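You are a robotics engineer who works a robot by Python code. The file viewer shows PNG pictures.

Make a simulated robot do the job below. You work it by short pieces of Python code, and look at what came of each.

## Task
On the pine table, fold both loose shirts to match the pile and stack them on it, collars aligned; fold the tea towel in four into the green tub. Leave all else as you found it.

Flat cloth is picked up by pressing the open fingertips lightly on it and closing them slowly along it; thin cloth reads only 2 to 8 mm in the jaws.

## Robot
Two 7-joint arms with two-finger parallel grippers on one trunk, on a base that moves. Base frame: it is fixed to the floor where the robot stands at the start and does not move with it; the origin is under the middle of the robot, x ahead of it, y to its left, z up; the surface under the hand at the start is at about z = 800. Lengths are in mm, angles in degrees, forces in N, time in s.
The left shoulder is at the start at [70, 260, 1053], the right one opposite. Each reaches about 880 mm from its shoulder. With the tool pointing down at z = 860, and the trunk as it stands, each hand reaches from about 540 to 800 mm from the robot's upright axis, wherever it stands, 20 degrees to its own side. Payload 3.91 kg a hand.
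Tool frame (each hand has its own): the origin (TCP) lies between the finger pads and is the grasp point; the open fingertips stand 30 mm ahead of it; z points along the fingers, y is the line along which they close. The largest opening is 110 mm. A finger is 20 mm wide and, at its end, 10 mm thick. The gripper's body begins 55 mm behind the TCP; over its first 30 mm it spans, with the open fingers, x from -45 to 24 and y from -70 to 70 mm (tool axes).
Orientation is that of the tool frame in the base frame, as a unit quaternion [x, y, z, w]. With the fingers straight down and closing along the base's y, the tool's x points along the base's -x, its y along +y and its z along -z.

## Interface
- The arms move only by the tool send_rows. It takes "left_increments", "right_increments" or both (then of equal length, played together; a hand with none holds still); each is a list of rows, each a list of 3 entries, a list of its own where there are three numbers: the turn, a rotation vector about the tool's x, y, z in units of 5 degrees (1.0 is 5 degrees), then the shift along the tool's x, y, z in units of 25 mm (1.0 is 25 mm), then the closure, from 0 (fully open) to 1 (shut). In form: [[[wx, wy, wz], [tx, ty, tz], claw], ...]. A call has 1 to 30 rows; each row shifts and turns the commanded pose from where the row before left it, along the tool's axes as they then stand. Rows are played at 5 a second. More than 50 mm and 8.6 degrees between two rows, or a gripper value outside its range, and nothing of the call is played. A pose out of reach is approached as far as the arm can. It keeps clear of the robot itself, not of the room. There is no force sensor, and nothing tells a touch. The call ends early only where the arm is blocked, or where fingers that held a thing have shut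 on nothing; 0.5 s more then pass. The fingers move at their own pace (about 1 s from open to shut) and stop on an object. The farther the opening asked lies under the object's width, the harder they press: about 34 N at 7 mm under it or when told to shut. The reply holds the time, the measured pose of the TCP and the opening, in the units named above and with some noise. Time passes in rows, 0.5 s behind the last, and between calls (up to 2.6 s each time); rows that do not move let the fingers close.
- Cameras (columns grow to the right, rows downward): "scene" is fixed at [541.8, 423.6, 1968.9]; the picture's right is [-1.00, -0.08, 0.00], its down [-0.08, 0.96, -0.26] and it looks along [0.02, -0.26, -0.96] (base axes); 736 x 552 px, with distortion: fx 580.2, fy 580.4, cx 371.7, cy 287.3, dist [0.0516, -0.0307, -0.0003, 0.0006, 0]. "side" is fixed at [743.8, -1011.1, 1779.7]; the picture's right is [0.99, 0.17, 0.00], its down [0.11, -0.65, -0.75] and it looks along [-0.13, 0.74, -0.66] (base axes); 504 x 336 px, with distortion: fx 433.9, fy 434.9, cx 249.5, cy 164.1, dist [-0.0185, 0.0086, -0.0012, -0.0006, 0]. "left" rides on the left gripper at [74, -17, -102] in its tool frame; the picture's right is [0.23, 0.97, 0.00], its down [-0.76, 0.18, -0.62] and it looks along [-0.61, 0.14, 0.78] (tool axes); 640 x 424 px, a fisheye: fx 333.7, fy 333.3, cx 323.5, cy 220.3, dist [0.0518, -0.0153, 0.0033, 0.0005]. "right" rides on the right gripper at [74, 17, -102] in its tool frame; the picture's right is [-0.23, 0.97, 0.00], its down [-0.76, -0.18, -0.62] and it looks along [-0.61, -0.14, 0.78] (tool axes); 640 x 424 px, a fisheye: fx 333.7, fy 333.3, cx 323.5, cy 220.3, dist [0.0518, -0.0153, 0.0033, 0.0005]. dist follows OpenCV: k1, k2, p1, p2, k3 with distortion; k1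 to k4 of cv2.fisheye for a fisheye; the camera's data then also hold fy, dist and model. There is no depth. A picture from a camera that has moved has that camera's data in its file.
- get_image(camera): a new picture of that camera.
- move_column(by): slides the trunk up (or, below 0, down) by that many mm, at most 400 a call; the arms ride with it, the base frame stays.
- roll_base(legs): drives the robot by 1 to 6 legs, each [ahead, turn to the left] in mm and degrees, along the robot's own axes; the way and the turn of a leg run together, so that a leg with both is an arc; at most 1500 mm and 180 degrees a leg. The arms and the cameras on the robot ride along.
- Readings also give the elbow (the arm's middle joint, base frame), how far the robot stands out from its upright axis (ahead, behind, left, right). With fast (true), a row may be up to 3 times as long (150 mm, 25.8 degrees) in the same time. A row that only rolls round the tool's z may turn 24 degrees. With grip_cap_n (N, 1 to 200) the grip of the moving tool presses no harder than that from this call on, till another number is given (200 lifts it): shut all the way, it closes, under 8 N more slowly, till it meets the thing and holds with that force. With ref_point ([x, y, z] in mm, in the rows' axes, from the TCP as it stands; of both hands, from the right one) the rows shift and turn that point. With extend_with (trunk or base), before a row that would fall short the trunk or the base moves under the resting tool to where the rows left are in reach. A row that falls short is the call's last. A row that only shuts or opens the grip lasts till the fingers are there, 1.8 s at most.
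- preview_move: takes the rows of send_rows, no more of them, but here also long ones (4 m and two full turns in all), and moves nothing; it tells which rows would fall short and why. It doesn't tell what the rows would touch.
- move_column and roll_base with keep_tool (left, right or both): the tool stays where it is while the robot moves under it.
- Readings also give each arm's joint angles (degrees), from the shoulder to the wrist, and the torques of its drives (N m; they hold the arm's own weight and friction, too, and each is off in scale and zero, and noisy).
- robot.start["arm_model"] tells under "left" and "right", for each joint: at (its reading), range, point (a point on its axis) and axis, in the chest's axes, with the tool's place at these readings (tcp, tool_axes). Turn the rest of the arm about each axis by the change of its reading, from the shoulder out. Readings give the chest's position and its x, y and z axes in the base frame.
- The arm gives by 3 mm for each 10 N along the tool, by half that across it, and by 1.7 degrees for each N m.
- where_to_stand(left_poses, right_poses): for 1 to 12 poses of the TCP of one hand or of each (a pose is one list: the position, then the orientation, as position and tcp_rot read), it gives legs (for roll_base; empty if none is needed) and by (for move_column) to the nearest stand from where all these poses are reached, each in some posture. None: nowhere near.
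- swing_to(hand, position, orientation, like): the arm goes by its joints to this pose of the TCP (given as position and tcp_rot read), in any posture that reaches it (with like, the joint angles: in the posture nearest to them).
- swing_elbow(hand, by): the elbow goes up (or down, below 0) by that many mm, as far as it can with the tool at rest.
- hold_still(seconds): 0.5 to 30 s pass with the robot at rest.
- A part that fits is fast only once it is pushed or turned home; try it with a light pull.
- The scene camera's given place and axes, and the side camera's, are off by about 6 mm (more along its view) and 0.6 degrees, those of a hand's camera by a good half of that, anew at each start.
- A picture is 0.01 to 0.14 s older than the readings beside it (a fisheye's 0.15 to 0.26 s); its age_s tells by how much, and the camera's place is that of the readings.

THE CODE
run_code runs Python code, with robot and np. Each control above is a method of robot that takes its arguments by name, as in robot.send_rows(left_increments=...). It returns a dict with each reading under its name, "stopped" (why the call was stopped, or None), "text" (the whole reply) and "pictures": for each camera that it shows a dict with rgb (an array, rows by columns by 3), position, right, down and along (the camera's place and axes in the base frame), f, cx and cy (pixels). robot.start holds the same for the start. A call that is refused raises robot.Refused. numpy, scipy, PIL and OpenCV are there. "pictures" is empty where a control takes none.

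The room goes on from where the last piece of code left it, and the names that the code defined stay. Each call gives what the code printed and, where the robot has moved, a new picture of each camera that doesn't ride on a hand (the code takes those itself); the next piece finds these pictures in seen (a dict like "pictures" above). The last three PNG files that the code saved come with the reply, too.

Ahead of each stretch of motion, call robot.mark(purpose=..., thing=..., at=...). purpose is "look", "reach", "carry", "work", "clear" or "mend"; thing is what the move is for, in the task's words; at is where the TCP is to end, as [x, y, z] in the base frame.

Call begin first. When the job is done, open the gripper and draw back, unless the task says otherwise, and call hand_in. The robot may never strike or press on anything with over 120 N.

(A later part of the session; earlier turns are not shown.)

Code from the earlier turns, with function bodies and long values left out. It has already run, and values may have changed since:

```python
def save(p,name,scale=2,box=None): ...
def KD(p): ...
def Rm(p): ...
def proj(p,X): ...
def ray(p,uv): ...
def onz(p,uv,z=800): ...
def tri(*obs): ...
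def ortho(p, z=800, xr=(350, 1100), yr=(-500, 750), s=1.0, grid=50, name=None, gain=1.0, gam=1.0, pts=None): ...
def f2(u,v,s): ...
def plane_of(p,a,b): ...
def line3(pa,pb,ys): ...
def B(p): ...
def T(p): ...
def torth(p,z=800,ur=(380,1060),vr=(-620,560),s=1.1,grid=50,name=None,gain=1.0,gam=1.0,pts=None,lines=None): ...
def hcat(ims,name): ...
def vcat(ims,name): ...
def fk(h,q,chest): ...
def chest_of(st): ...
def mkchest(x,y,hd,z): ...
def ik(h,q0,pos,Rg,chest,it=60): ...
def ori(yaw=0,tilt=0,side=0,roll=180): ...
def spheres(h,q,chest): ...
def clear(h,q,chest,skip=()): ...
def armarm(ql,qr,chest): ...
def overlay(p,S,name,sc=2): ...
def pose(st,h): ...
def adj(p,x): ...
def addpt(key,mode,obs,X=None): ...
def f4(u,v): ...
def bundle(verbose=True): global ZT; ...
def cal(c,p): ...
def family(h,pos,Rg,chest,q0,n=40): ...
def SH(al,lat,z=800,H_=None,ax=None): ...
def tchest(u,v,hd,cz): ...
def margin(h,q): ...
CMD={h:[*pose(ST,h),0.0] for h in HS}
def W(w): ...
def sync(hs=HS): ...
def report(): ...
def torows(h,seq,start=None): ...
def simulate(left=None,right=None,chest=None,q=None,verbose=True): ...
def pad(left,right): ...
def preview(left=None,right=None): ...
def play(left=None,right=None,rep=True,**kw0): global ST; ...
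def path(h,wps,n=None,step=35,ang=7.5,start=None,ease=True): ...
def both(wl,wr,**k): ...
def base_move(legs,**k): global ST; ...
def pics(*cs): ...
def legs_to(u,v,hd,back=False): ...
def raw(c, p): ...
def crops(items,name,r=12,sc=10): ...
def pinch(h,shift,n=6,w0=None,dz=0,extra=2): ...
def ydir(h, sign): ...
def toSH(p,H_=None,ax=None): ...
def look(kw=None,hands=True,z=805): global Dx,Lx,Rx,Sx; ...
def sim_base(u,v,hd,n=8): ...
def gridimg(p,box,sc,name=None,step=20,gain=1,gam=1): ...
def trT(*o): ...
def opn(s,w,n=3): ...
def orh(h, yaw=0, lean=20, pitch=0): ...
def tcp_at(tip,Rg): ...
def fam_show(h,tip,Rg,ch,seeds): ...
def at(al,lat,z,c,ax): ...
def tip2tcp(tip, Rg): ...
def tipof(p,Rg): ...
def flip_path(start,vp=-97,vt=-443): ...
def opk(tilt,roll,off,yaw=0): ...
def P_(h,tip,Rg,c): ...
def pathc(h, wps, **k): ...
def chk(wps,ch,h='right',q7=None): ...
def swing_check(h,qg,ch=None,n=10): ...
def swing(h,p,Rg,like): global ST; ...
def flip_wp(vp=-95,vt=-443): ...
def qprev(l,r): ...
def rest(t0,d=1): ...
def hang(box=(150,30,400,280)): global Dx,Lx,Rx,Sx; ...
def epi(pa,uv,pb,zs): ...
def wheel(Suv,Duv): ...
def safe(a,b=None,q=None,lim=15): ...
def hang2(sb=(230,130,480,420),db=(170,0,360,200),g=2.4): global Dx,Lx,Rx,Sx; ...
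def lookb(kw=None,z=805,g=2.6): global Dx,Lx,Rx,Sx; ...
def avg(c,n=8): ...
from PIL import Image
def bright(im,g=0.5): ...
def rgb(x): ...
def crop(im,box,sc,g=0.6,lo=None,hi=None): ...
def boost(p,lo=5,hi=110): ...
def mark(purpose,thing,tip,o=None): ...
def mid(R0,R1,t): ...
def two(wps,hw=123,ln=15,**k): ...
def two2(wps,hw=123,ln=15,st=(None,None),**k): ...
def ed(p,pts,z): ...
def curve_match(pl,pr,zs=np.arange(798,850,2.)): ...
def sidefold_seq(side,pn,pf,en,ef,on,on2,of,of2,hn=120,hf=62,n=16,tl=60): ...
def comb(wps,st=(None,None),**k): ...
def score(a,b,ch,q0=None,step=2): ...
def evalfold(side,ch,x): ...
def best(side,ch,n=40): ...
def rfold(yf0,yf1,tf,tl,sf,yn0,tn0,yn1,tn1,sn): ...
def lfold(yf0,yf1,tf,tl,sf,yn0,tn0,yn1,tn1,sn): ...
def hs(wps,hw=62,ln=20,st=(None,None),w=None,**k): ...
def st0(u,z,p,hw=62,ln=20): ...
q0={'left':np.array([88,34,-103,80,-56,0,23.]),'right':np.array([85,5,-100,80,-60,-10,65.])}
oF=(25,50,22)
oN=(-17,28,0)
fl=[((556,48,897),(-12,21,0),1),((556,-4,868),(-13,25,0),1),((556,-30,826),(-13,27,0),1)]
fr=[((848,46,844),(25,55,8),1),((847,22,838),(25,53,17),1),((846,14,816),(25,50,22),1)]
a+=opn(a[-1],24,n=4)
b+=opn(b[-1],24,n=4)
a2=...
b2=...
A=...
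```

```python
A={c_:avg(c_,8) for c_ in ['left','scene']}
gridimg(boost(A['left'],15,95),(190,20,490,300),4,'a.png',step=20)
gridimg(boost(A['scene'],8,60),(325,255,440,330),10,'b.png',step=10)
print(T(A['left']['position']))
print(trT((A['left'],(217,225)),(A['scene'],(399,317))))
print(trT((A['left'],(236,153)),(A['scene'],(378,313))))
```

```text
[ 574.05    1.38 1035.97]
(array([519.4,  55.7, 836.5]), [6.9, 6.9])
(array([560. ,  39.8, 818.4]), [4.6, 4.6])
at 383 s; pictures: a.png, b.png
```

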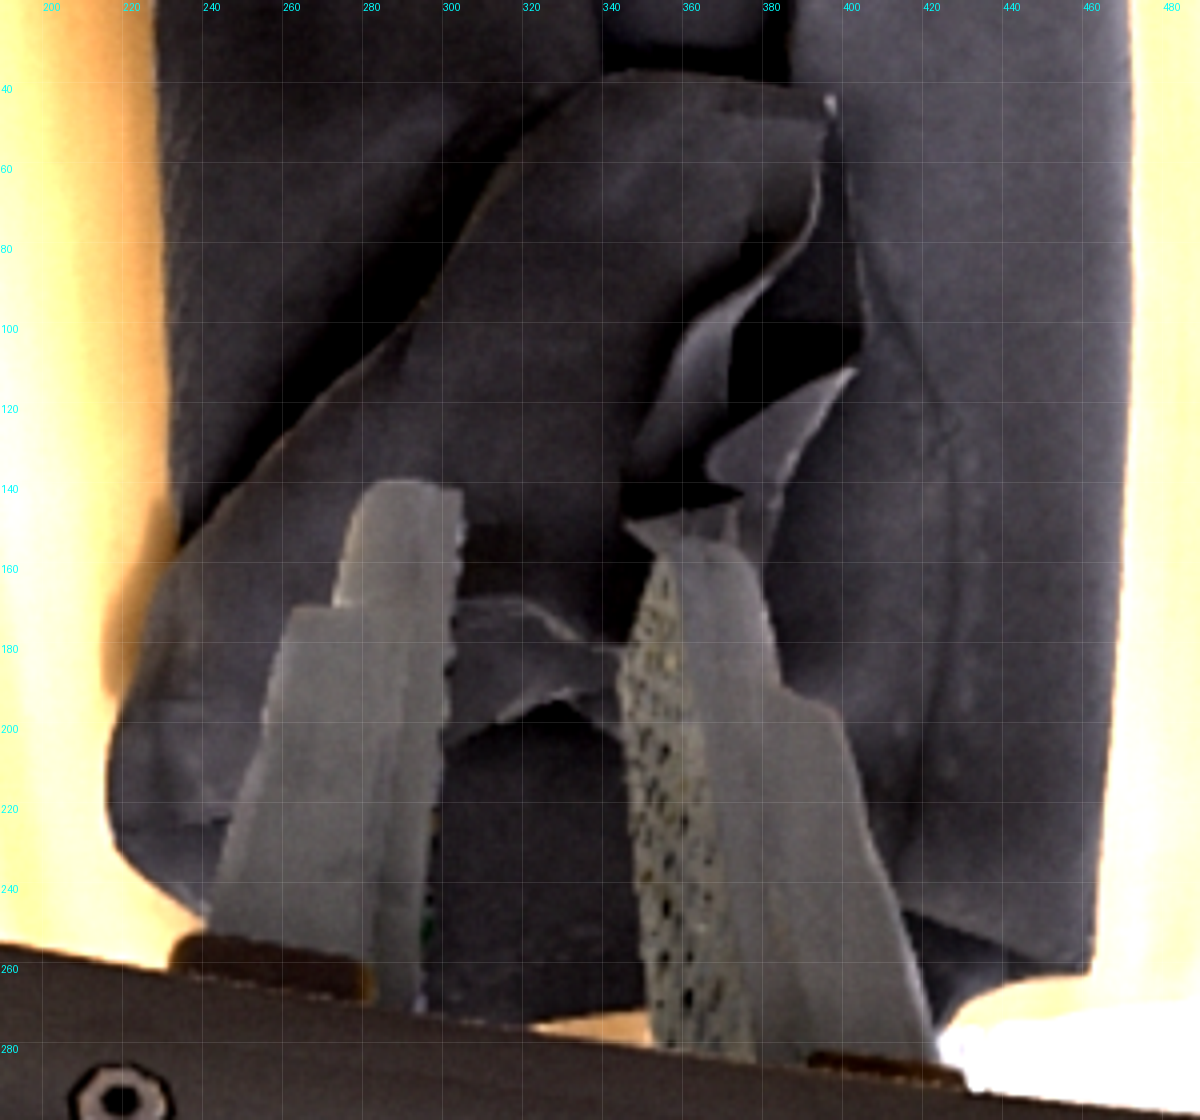

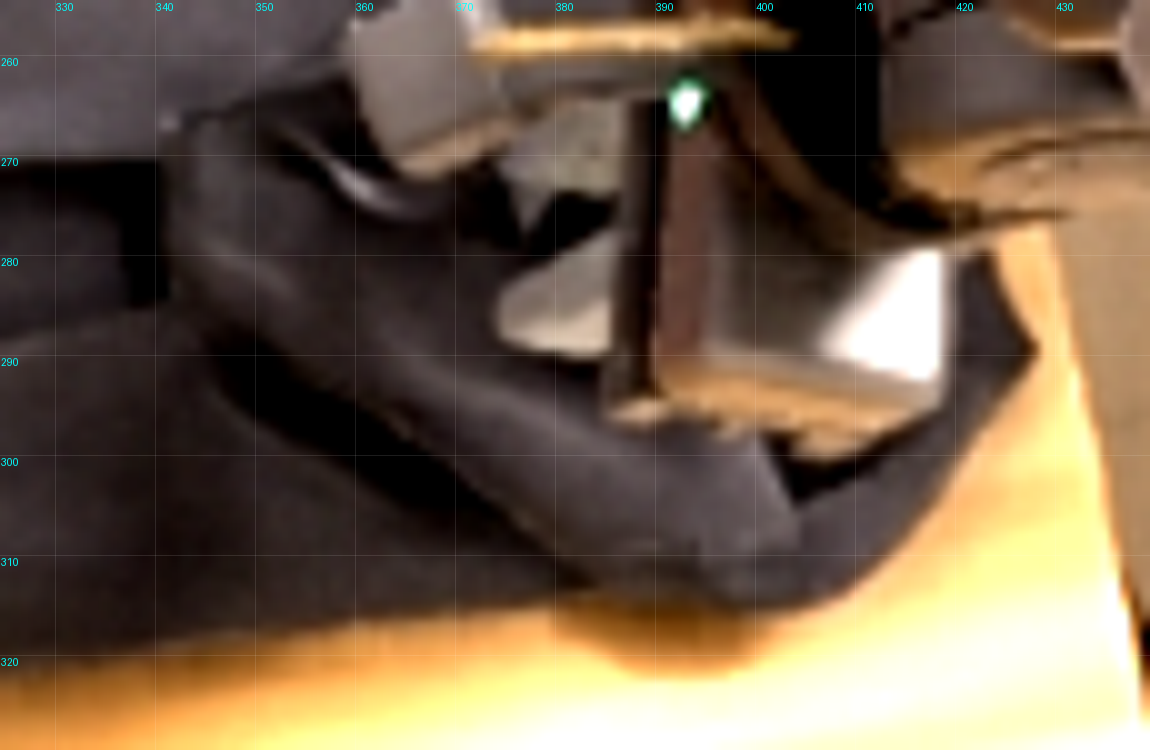

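```python
oP=(28,42)
b=path('right',[((730,-75,850),(24,48),W(20)),((715,-48,818),oP,W(20)),((715,-48,801),oP,W(20))],n=9)
a=path('left',[((552,40,865),(-14,20),W(16)),((546,46,836),(-14,18),W(16))],n=9)
a2=path('left',[((538,40,817),(-14,18),None),((508,17,812),(-14,16),None),((485,0,810),(-14,14),None),((482,-3,826),(-14,14),None),((500,-20,870),(-10,16),W(50))],n=14,start=a[-1])
b2=[b[-1]]*10+path('right',[((712,-50,830),oP,None),((690,-110,870),(24,42),None)],n=4,start=b[-1])
mark('work','black shirt',(485,0,810),(-14,14))
if safe(a+a2,b+b2,lim=12):
    play(a+a2,b+b2)
    A={c_:avg(c_,4) for c_ in ['left','right','scene','side']}
    Image.fromarray(np.hstack([bright(A['left']['rgb'],0.55),bright(A['right']['rgb'],0.55)])).resize((1920,636),Image.LANCZOS).save('b.png')
    hcat([torth(boost(A['scene'],5,90),z=806,ur=(420,700),vr=(-160,90),s=3,grid=20),torth(boost(A['left'],5,110),z=808,ur=(420,700),vr=(-160,90),s=3,grid=20)],'a.png')
```

```text
n 23 {'l.marg': (20, 18), 'r.table': (41, 8), 'r.marg': (26, 22), 'aa': (35, 19)} {'left': array([ 117.,    3., -110.,  121.,  -62.,   -2.,    3.]), 'right': array([ 109.,   19., -117.,  114.,  -58.,  -33.,  -10.])}
preview: every row is in reach
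left tip [500.04 -20.11 870.91] err [ 0.06 -0.07  0.91] w 49.7 q [ 117.    3. -110.  121.  -62.   -2.    3.] {'shelf': 197, 'cloths': 168, 'tub': 366, 'wall': 460, 'table': 134, 'door': 244, 'handle': 261, 'pile': 268}
right tip [ 690.07 -110.19  870.05] err [-0.01 -0.22  0.01] w 20.3 q [ 109.   19. -117.  115.  -58.  -33.  -10.] {'shelf': 85, 'cloths': 61, 'tub': 115, 'wall': 337, 'table': 110, 'door': 585, 'handle': 562, 'pile': 146}
base [  74.91 -141.01] 13.3 chest z 1102.5 aa 65 t 387.6 stopped None
at 388 s; pictures: scene, side, b.png, a.png
```

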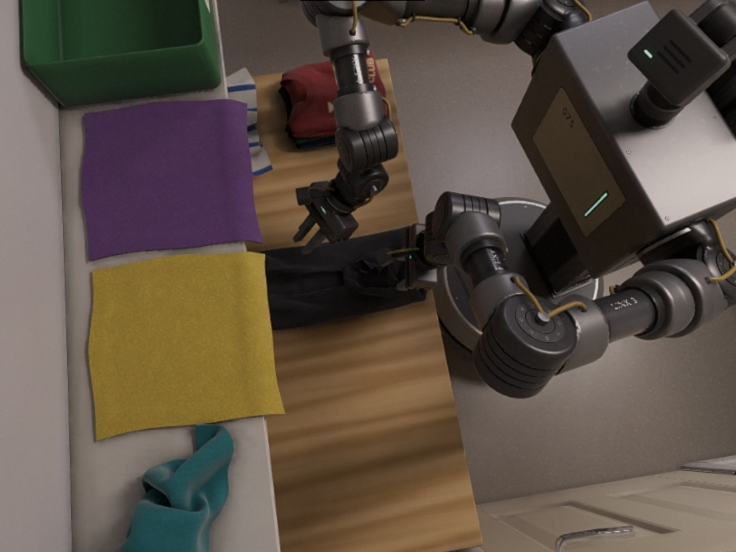

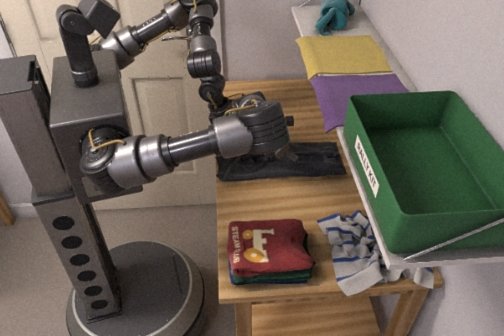

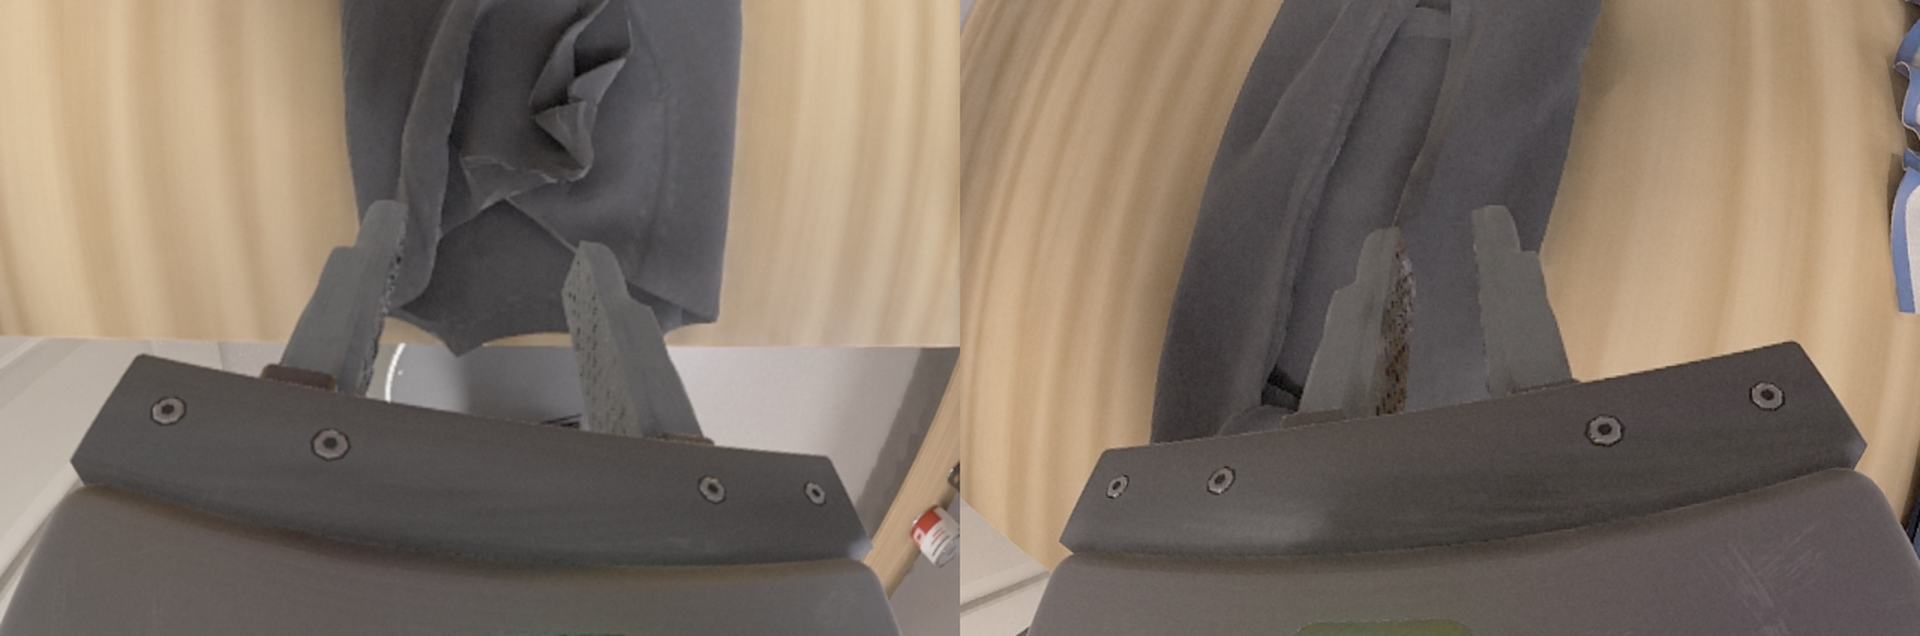

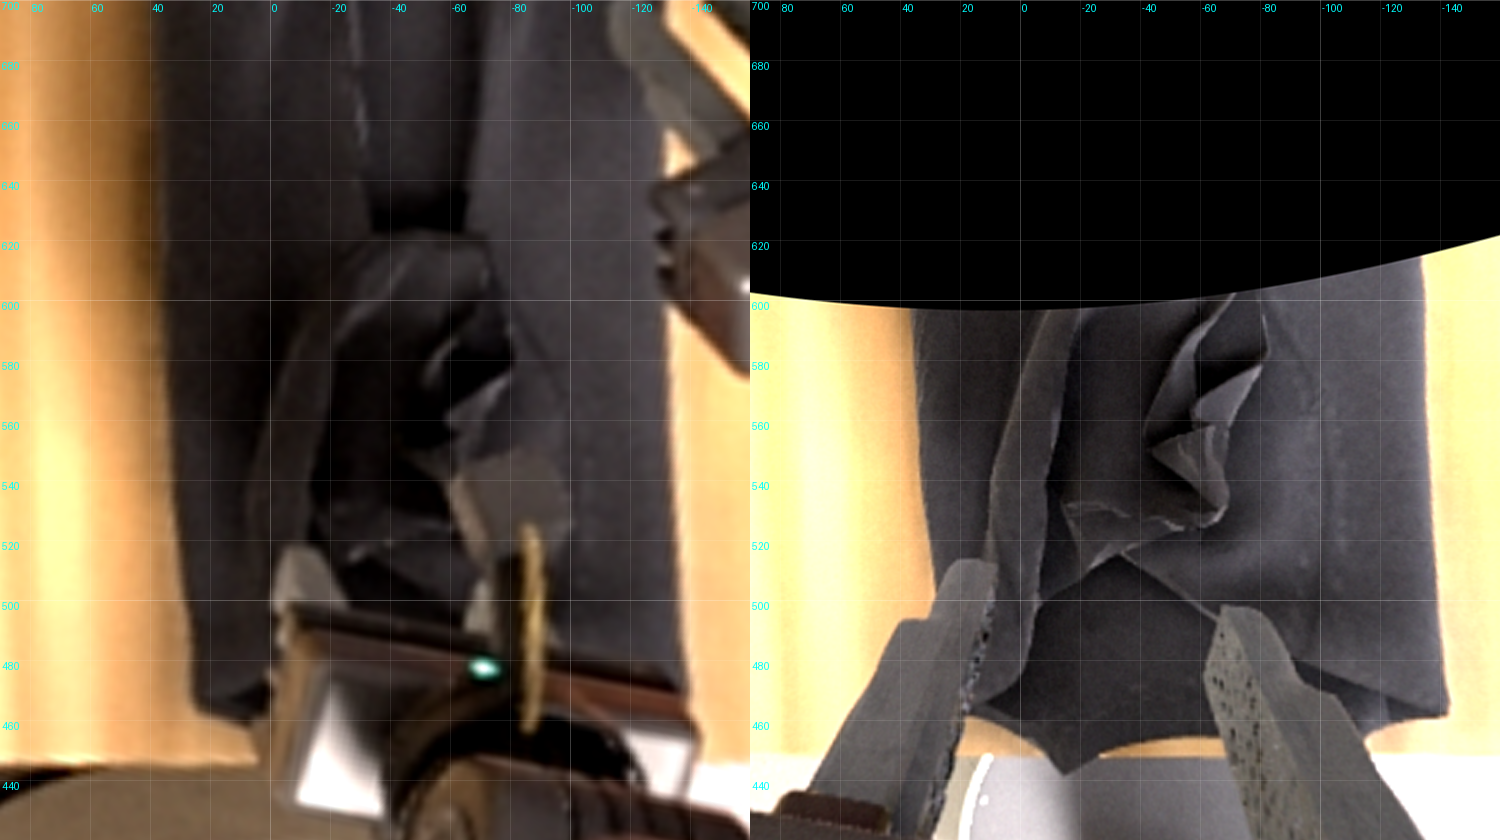

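```python
o=(-4,16)
a=path('left',[((514,-52,845),o,W(100)),((516,-55,802),o,W(100))],n=7); a+=[a[-1]]
a+=path('left',[((460,-52,802),(-4,12),None)],n=7,start=a[-1]); a+=[a[-1]]
a+=path('left',[((460,-52,835),(-4,12),None),((470,-10,885),(-10,18),W(70))],n=6,start=a[-1])
b=path('right',[((640,-200,900),(18,40),W(50))],n=8)
mark('work','black shirt',(460,-52,802),(-4,12))
if safe(a,b,lim=12):
    play(a,b)
    A={c_:avg(c_,4) for c_ in ['left','scene','side']}
    hcat([torth(boost(A['scene'],5,90),z=806,ur=(360,800),vr=(-180,90),s=2,grid=20),torth(boost(A['left'],5,110),z=806,ur=(360,800),vr=(-180,90),s=2,grid=20)],'a.png')
    crop(A['side']['rgb'],(190,110,350,200),7,0.6).save('c.png')
```

```text
n 22 {'l.marg': (14, 21), 'r.marg': (11, 7), 'aa': (42, 3)} {'left': array([ 119.,    5., -108.,  130.,  -63.,   -5.,   10.]), 'right': array([ 118.,   27., -119.,  133.,  -68.,  -31.,    8.])}
preview: every row is in reach
left tip [469.65  -9.35 885.18] err [-0.46  0.61  0.18] w 69.4 q [ 119.    5. -108.  130.  -64.   -5.   10.] {'shelf': 228, 'cloths': 198, 'tub': 392, 'wall': 496, 'table': 148, 'door': 236, 'handle': 264, 'pile': 285}
right tip [ 640.69 -199.5   899.64] err [ 0.54  0.58 -0.41] w 50.2 q [ 118.   26. -119.  133.  -68.  -32.    8.] {'shelf': 114, 'cloths': 85, 'tub': 138, 'wall': 384, 'table': 143, 'door': 664, 'handle': 623, 'pile': 96}
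base [  74.91 -141.01] 13.3 chest z 1103.0 aa 111 t 392.5 stopped None
at 393 s; pictures: scene, side, a.png, c.png
```

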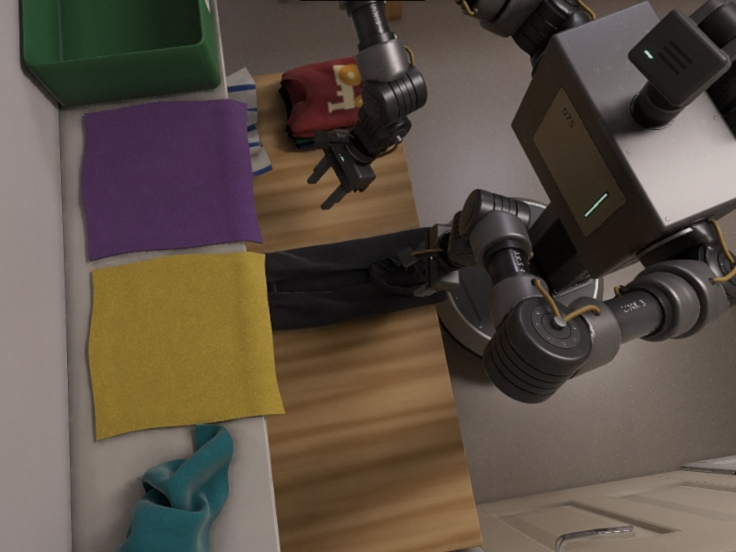

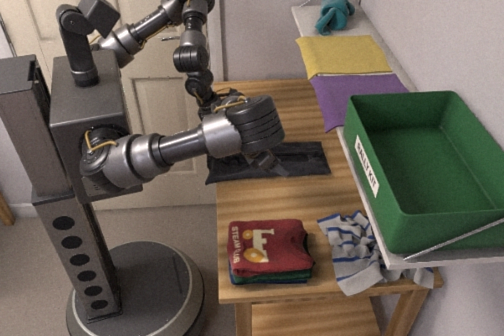

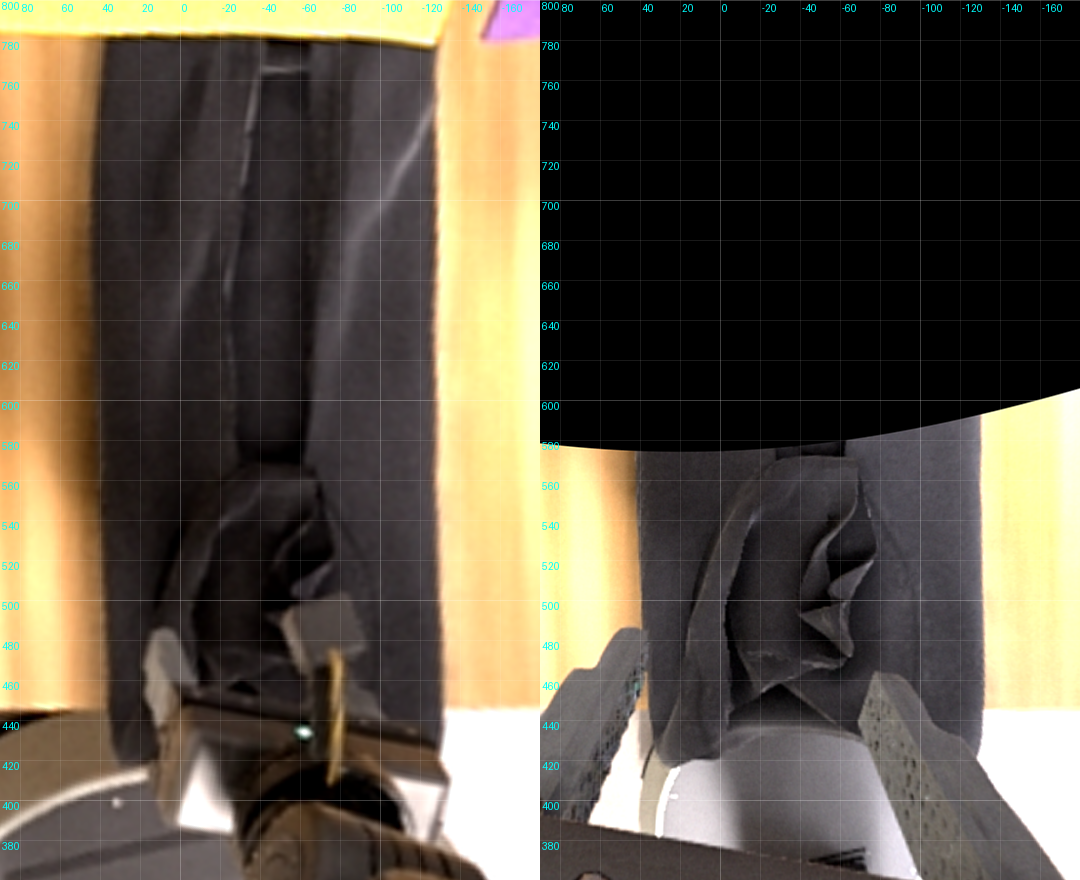

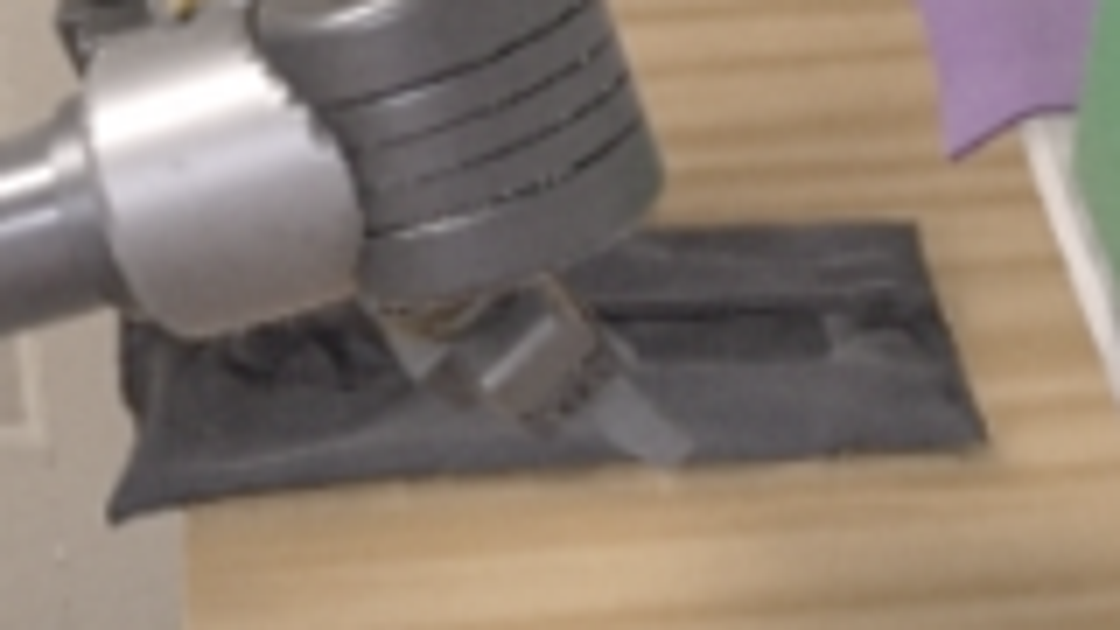

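```python
c=-50
for hd,bv in((6,-187),(9,-194),(12,-201)):
    for bu in(-197,-225):
        ch=tchest(bu,bv,hd,1103)
        a,b=hs([(430,790,62),(470,800,62),(436,802,62),(400,900,55),(385,970,46)],st=st0(380,790,62,ln=15),n=18,ln=15)
        w=score(a,b,ch,q0=q0); print(bu,bv,hd,{k:round(v) for k,v in w.items() if v<40})
    ch=tchest(-50,bv+150*np.sin(np.radians(hd)),hd,1103)
    a,b=hs([(520,975,26),(580,920,12),(635,835,2)],st=st0(450,1000,38),n=16)
    w=score(a,b,ch,q0=q0); print('  B',{k:round(v) for k,v in w.items() if v<40})
sim_base(-197,-194,9)
```

```text
-197 -187 6 {'r.marg': 28}
-225 -187 6 {'r.marg': 10}
  B {'l.marg': 36, 'r.marg': 16}
-197 -194 9 {'r.marg': 6}
-225 -194 9 {'r.marg': 18}
  B {'l.marg': 38, 'r.marg': 17}
-197 -201 12 {'r.marg': 6}
-225 -201 12 {'r.marg': 31}
  B {'l.marg': 13, 'r.marg': 14}
base sweep {'rpile': 74}
at 393 s; pictures: none, as the robot has not moved
```

```python
mark('reach','black shirt',(385,c+62,790),orh('left',0,15,62))
base_move([[-276.,-7.3]])
oL=orh('left',0,15,62); oR=orh('right',0,15,62)
a=pathc('left',[((290,-20,860),mid(CMD['left'][1],oL,0.55),W(90)),((375,c+62,795),oL,W(96))],n=16)
b=pathc('right',[((345,-230,865),mid(CMD['right'][1],oR,0.55),W(80)),((375,c-62,795),oR,W(96))],n=16)
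a,b=pad(a,b)
if safe(a,b,lim=12):
    play(a,b)
    A={c_:avg(c_,4) for c_ in ['left','right','scene','side']}
    Image.fromarray(np.hstack([bright(A['left']['rgb'],0.55),bright(A['right']['rgb'],0.55)])).resize((1920,636),Image.LANCZOS).save('b.png')
    crop(A['side']['rgb'],(160,110,340,210),7,0.6).save('c.png')
```

```text
left tip [ 208.34 -106.85  884.68] err [0. 0. 0.] w 69.4 q [ 119.    5. -108.  130.  -64.   -5.   10.] {'shelf': 485, 'cloths': 455, 'tub': 537, 'wall': 756, 'table': 274, 'door': 328, 'handle': 339, 'pile': 346}
right tip [ 354.1  -316.87  898.61] err [0. 0. 0.] w 50.2 q [ 118.   26. -119.  133.  -68.  -32.    8.] {'shelf': 400, 'cloths': 371, 'tub': 407, 'wall': 672, 'table': 192, 'door': 772, 'handle': 708, 'pile': 129}
base [-196.55 -185.66] 5.7 chest z 1103.0 aa 111 t 394.6 stopped None
n 16 {'l.marg': (8, 4), 'r.marg': (3, 13)} {'left': array([  65.,   44., -101.,  120.,   11.,  -55.,   -6.]), 'right': array([  94.,  -12., -128.,  106.,  -81.,  -65.,  131.])}
preview: every row is in reach
left tip [375.84  22.21 794.51] err [-1.46  0.56  0.7 ] w 94.4 q [  65.   44. -100.  120.   10.  -55.   -6.] {'shelf': 463, 'cloths': 435, 'tub': 586, 'wall': 672, 'table': 125, 'door': 96, 'handle': 105, 'pile': 378}
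right tip [ 375.8  -121.37  794.36] err [-1.47  0.34  0.6 ] w 95.7 q [  96.  -14. -132.  106.  -78.  -63.  134.] {'shelf': 435, 'cloths': 405, 'tub': 440, 'wall': 672, 'table': 125, 'door': 599, 'handle': 537, 'pile': 219}
base [-196.68 -185.74] 5.7 chest z 1102.6 aa 85 t 398.4 stopped None
at 398 s; pictures: scene, side, b.png, c.png
```

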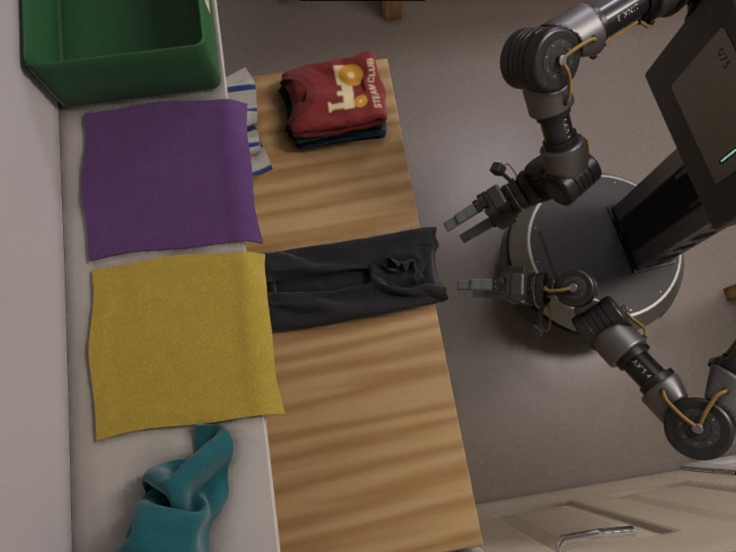

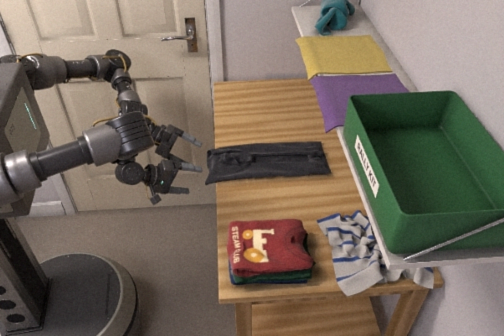

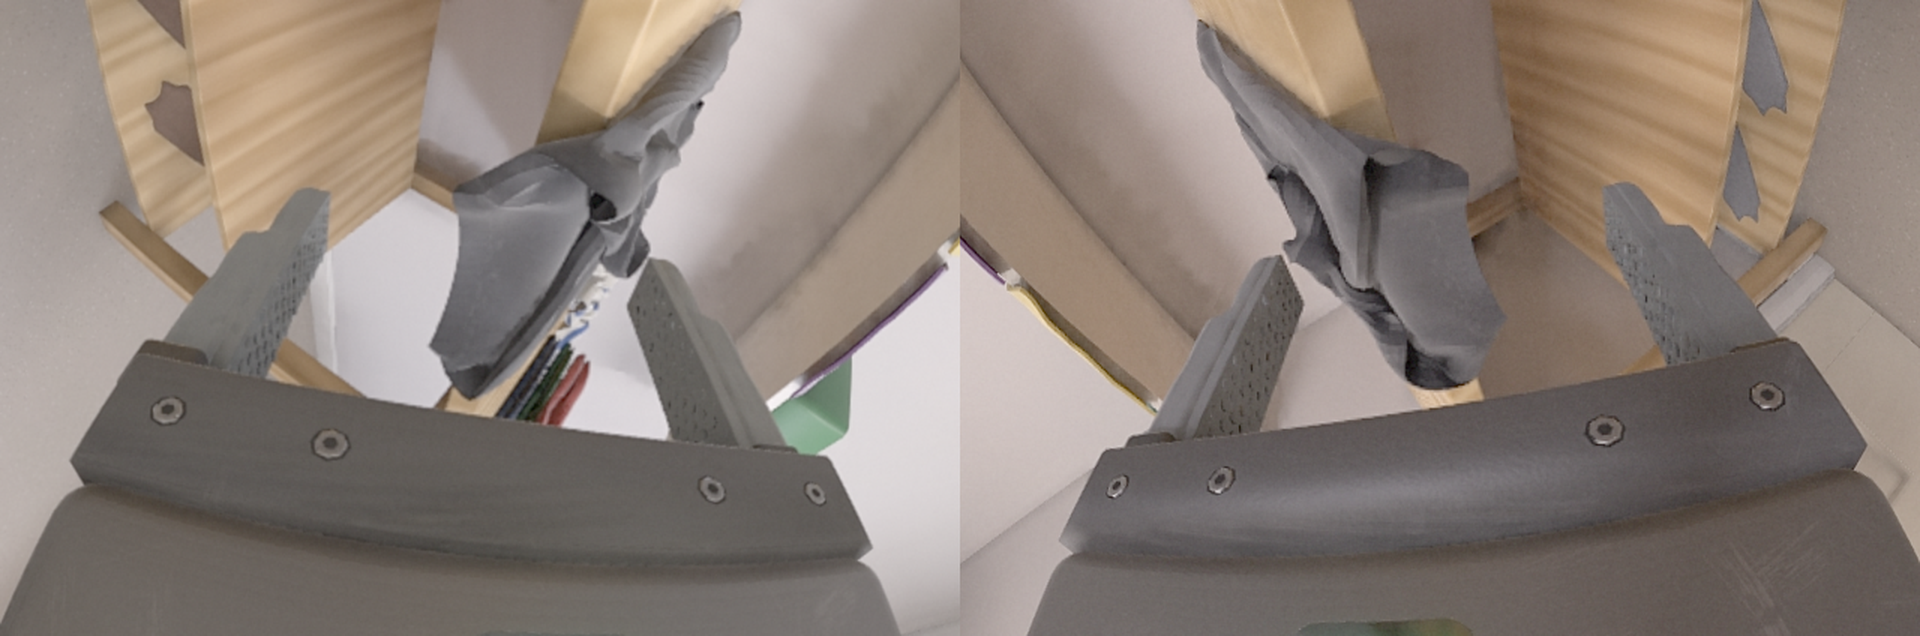

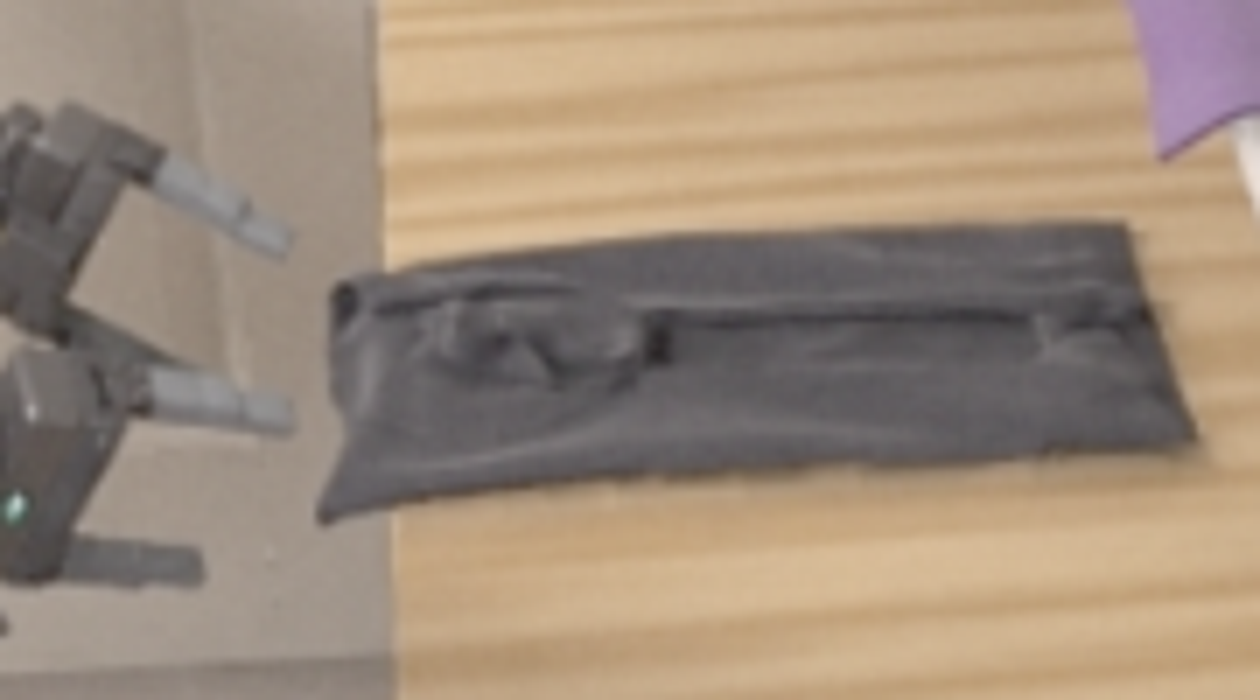

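```python
Lq,Rq=A['left'],A['right']
hcat([gridimg(Lq,(260,60,480,280),4,gam=0.6),gridimg(Rq,(180,60,400,280),4,gam=0.6)],'a.png')
hcat([crop(np.rot90(Lq['rgb'],1),(0,380,260,640),3,0.6),crop(np.rot90(Rq['rgb'],-1),(164,380,424,640),3,0.6)],'b.png')
print('left collar tip',trT((Lq,(302,129)),(Rq,(363,213))))
print('right collar tip',trT((Lq,(287,231)),(Rq,(338,116))))
```

```text
left collar tip (array([409.7,  -7.5, 761.9]), [0.5, 0.5])
right collar tip (array([ 406.1, -105.4,  767.4]), [2.1, 2.1])
at 398 s; pictures: a.png, b.png
```

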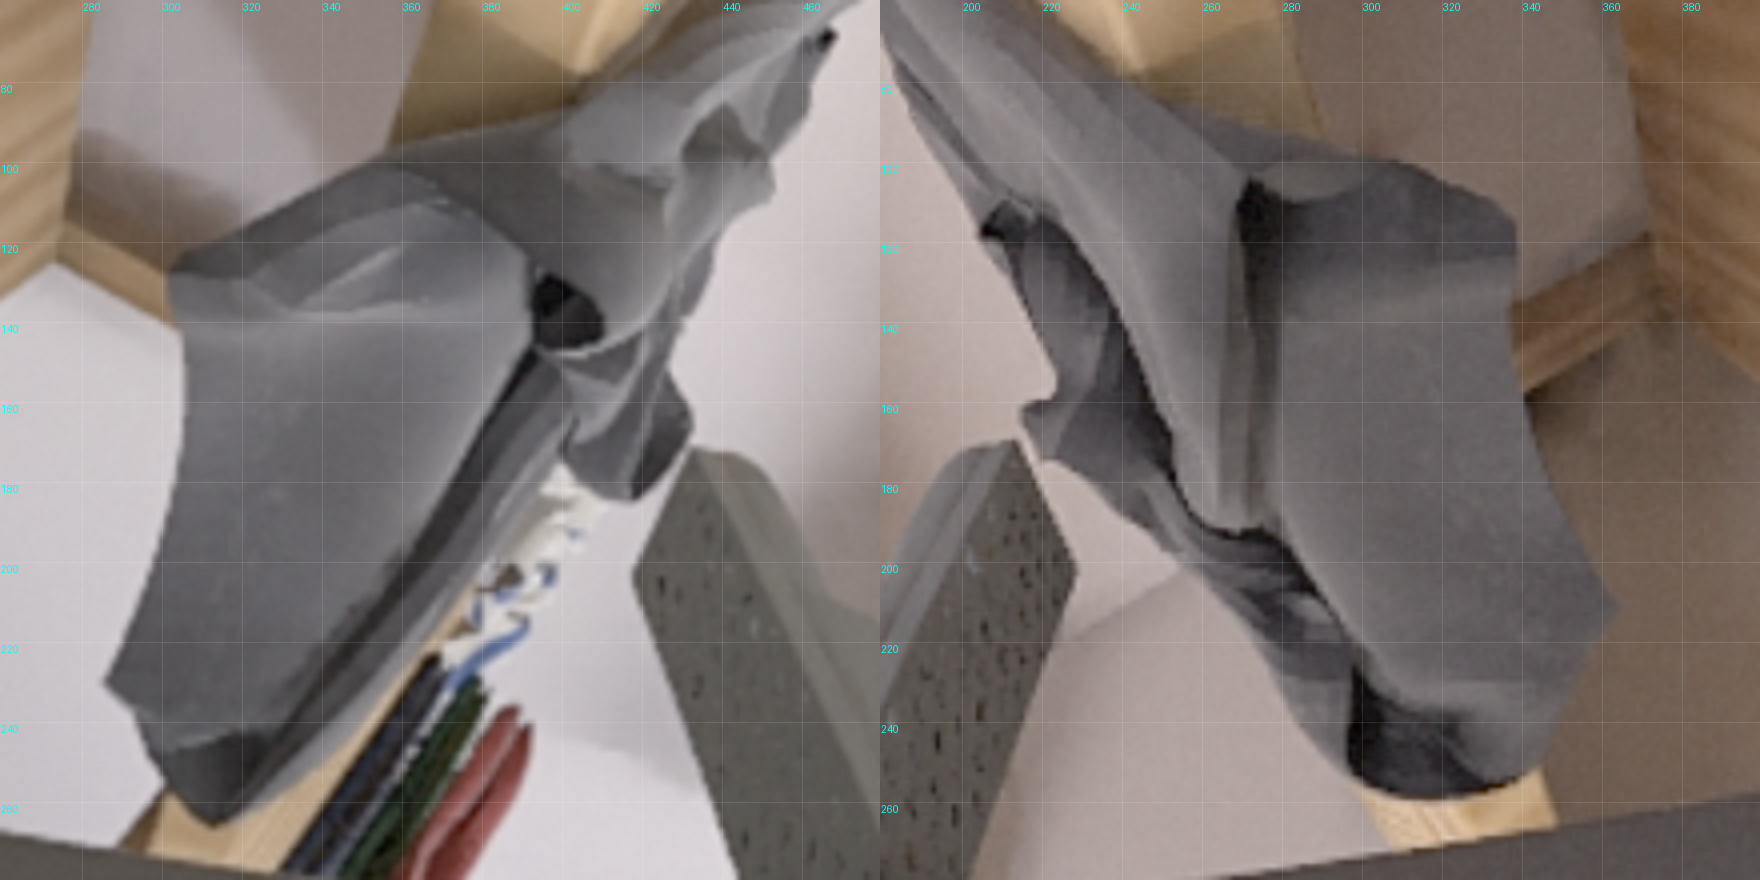

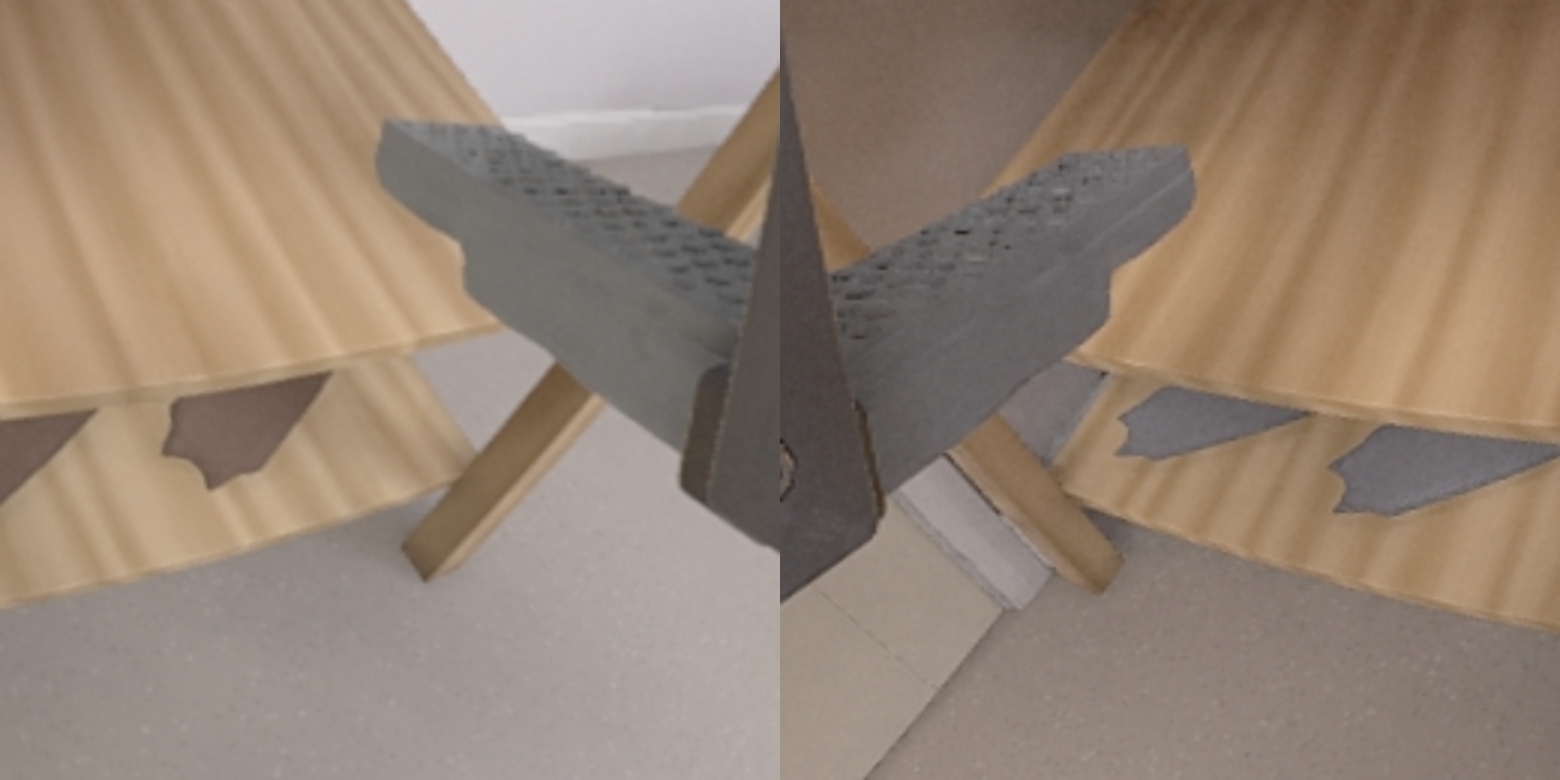

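```python
c=-53
def lowtip(u,z,w,p=62): return (u+w/2*np.cos(np.radians(p)),z+w/2*np.sin(np.radians(p)),p,W(w))
a,b=two2([lowtip(385,738,108),lowtip(435,738,108)],hw=62,n=8)
a2,b2=two2([lowtip(435,770,96),lowtip(435,792,64),lowtip(435,799,30),lowtip(435.5,800,8)],hw=62,st=(a[-1],b[-1]),n=11)
a2+=[(a2[-1][0],a2[-1][1],1.0)]*2; b2+=[(b2[-1][0],b2[-1][1],1.0)]*2
mark('reach','black shirt',(437,c+62,803),oL)
if safe(a+a2,b+b2,lim=12):
    play(a,b)
    Lx,Rx=pics('left','right')
    Image.fromarray(np.hstack([bright(Lx['rgb'],0.55),bright(Rx['rgb'],0.55)])).resize((1920,636),Image.LANCZOS).save('a.png')
    play(a2,b2)
    Lx,Rx,Dx=pics('left','right','side')
    Image.fromarray(np.hstack([bright(Lx['rgb'],0.55),bright(Rx['rgb'],0.55)])).resize((1920,636),Image.LANCZOS).save('b.png')
    crop(Dx['rgb'],(160,110,340,210),7,0.6).save('c.png')
```

```text
n 21 {'l.table': (43, 7), 'l.marg': (26, 0), 'r.table': (43, 7), 'r.marg': (3, 7)} {'left': array([ 69.,  40., -97., 109.,  -2., -48.,   5.]), 'right': array([ 103.,  -11., -140.,  100.,  -47.,  -58.,  109.])}
preview: every row is in reach
left tip [461.46  19.62 785.71] err [-1.2   0.97  1.22] w 105.6 q [ 68.  38. -97. 103.  -1. -45.   4.] {'shelf': 392, 'cloths': 365, 'tub': 529, 'wall': 587, 'table': 45, 'door': 128, 'handle': 102, 'pile': 350}
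right tip [ 461.42 -125.2   785.76] err [-1.2  -0.48  1.32] w 105.6 q [  95.   -2. -132.   95.  -39.  -60.   87.] {'shelf': 392, 'cloths': 365, 'tub': 413, 'wall': 587, 'table': 45, 'door': 622, 'handle': 565, 'pile': 150}
base [-196.68 -185.74] 5.7 chest z 1102.8 aa 86 t 400.4 stopped None
left tip [439.06  19.   806.96] err [-0.85  0.33  4.16] w 4.9 q [ 69.  40. -98. 110.  -0. -49.   4.] {'shelf': 403, 'cloths': 375, 'tub': 536, 'wall': 609, 'table': 75, 'door': 116, 'handle': 98, 'pile': 355}
right tip [ 438.72 -124.83  804.85] err [-1.03 -0.16  2.36] w 4.4 q [  93.    1. -122.  100.  -49.  -65.   88.] {'shelf': 403, 'cloths': 375, 'tub': 410, 'wall': 610, 'table': 74, 'door': 622, 'handle': 563, 'pile': 166}
base [-196.55 -185.66] 5.7 chest z 1103.8 aa 85 t 403.7 stopped None
at 404 s; pictures: scene, side, a.png, b.png, c.png
```

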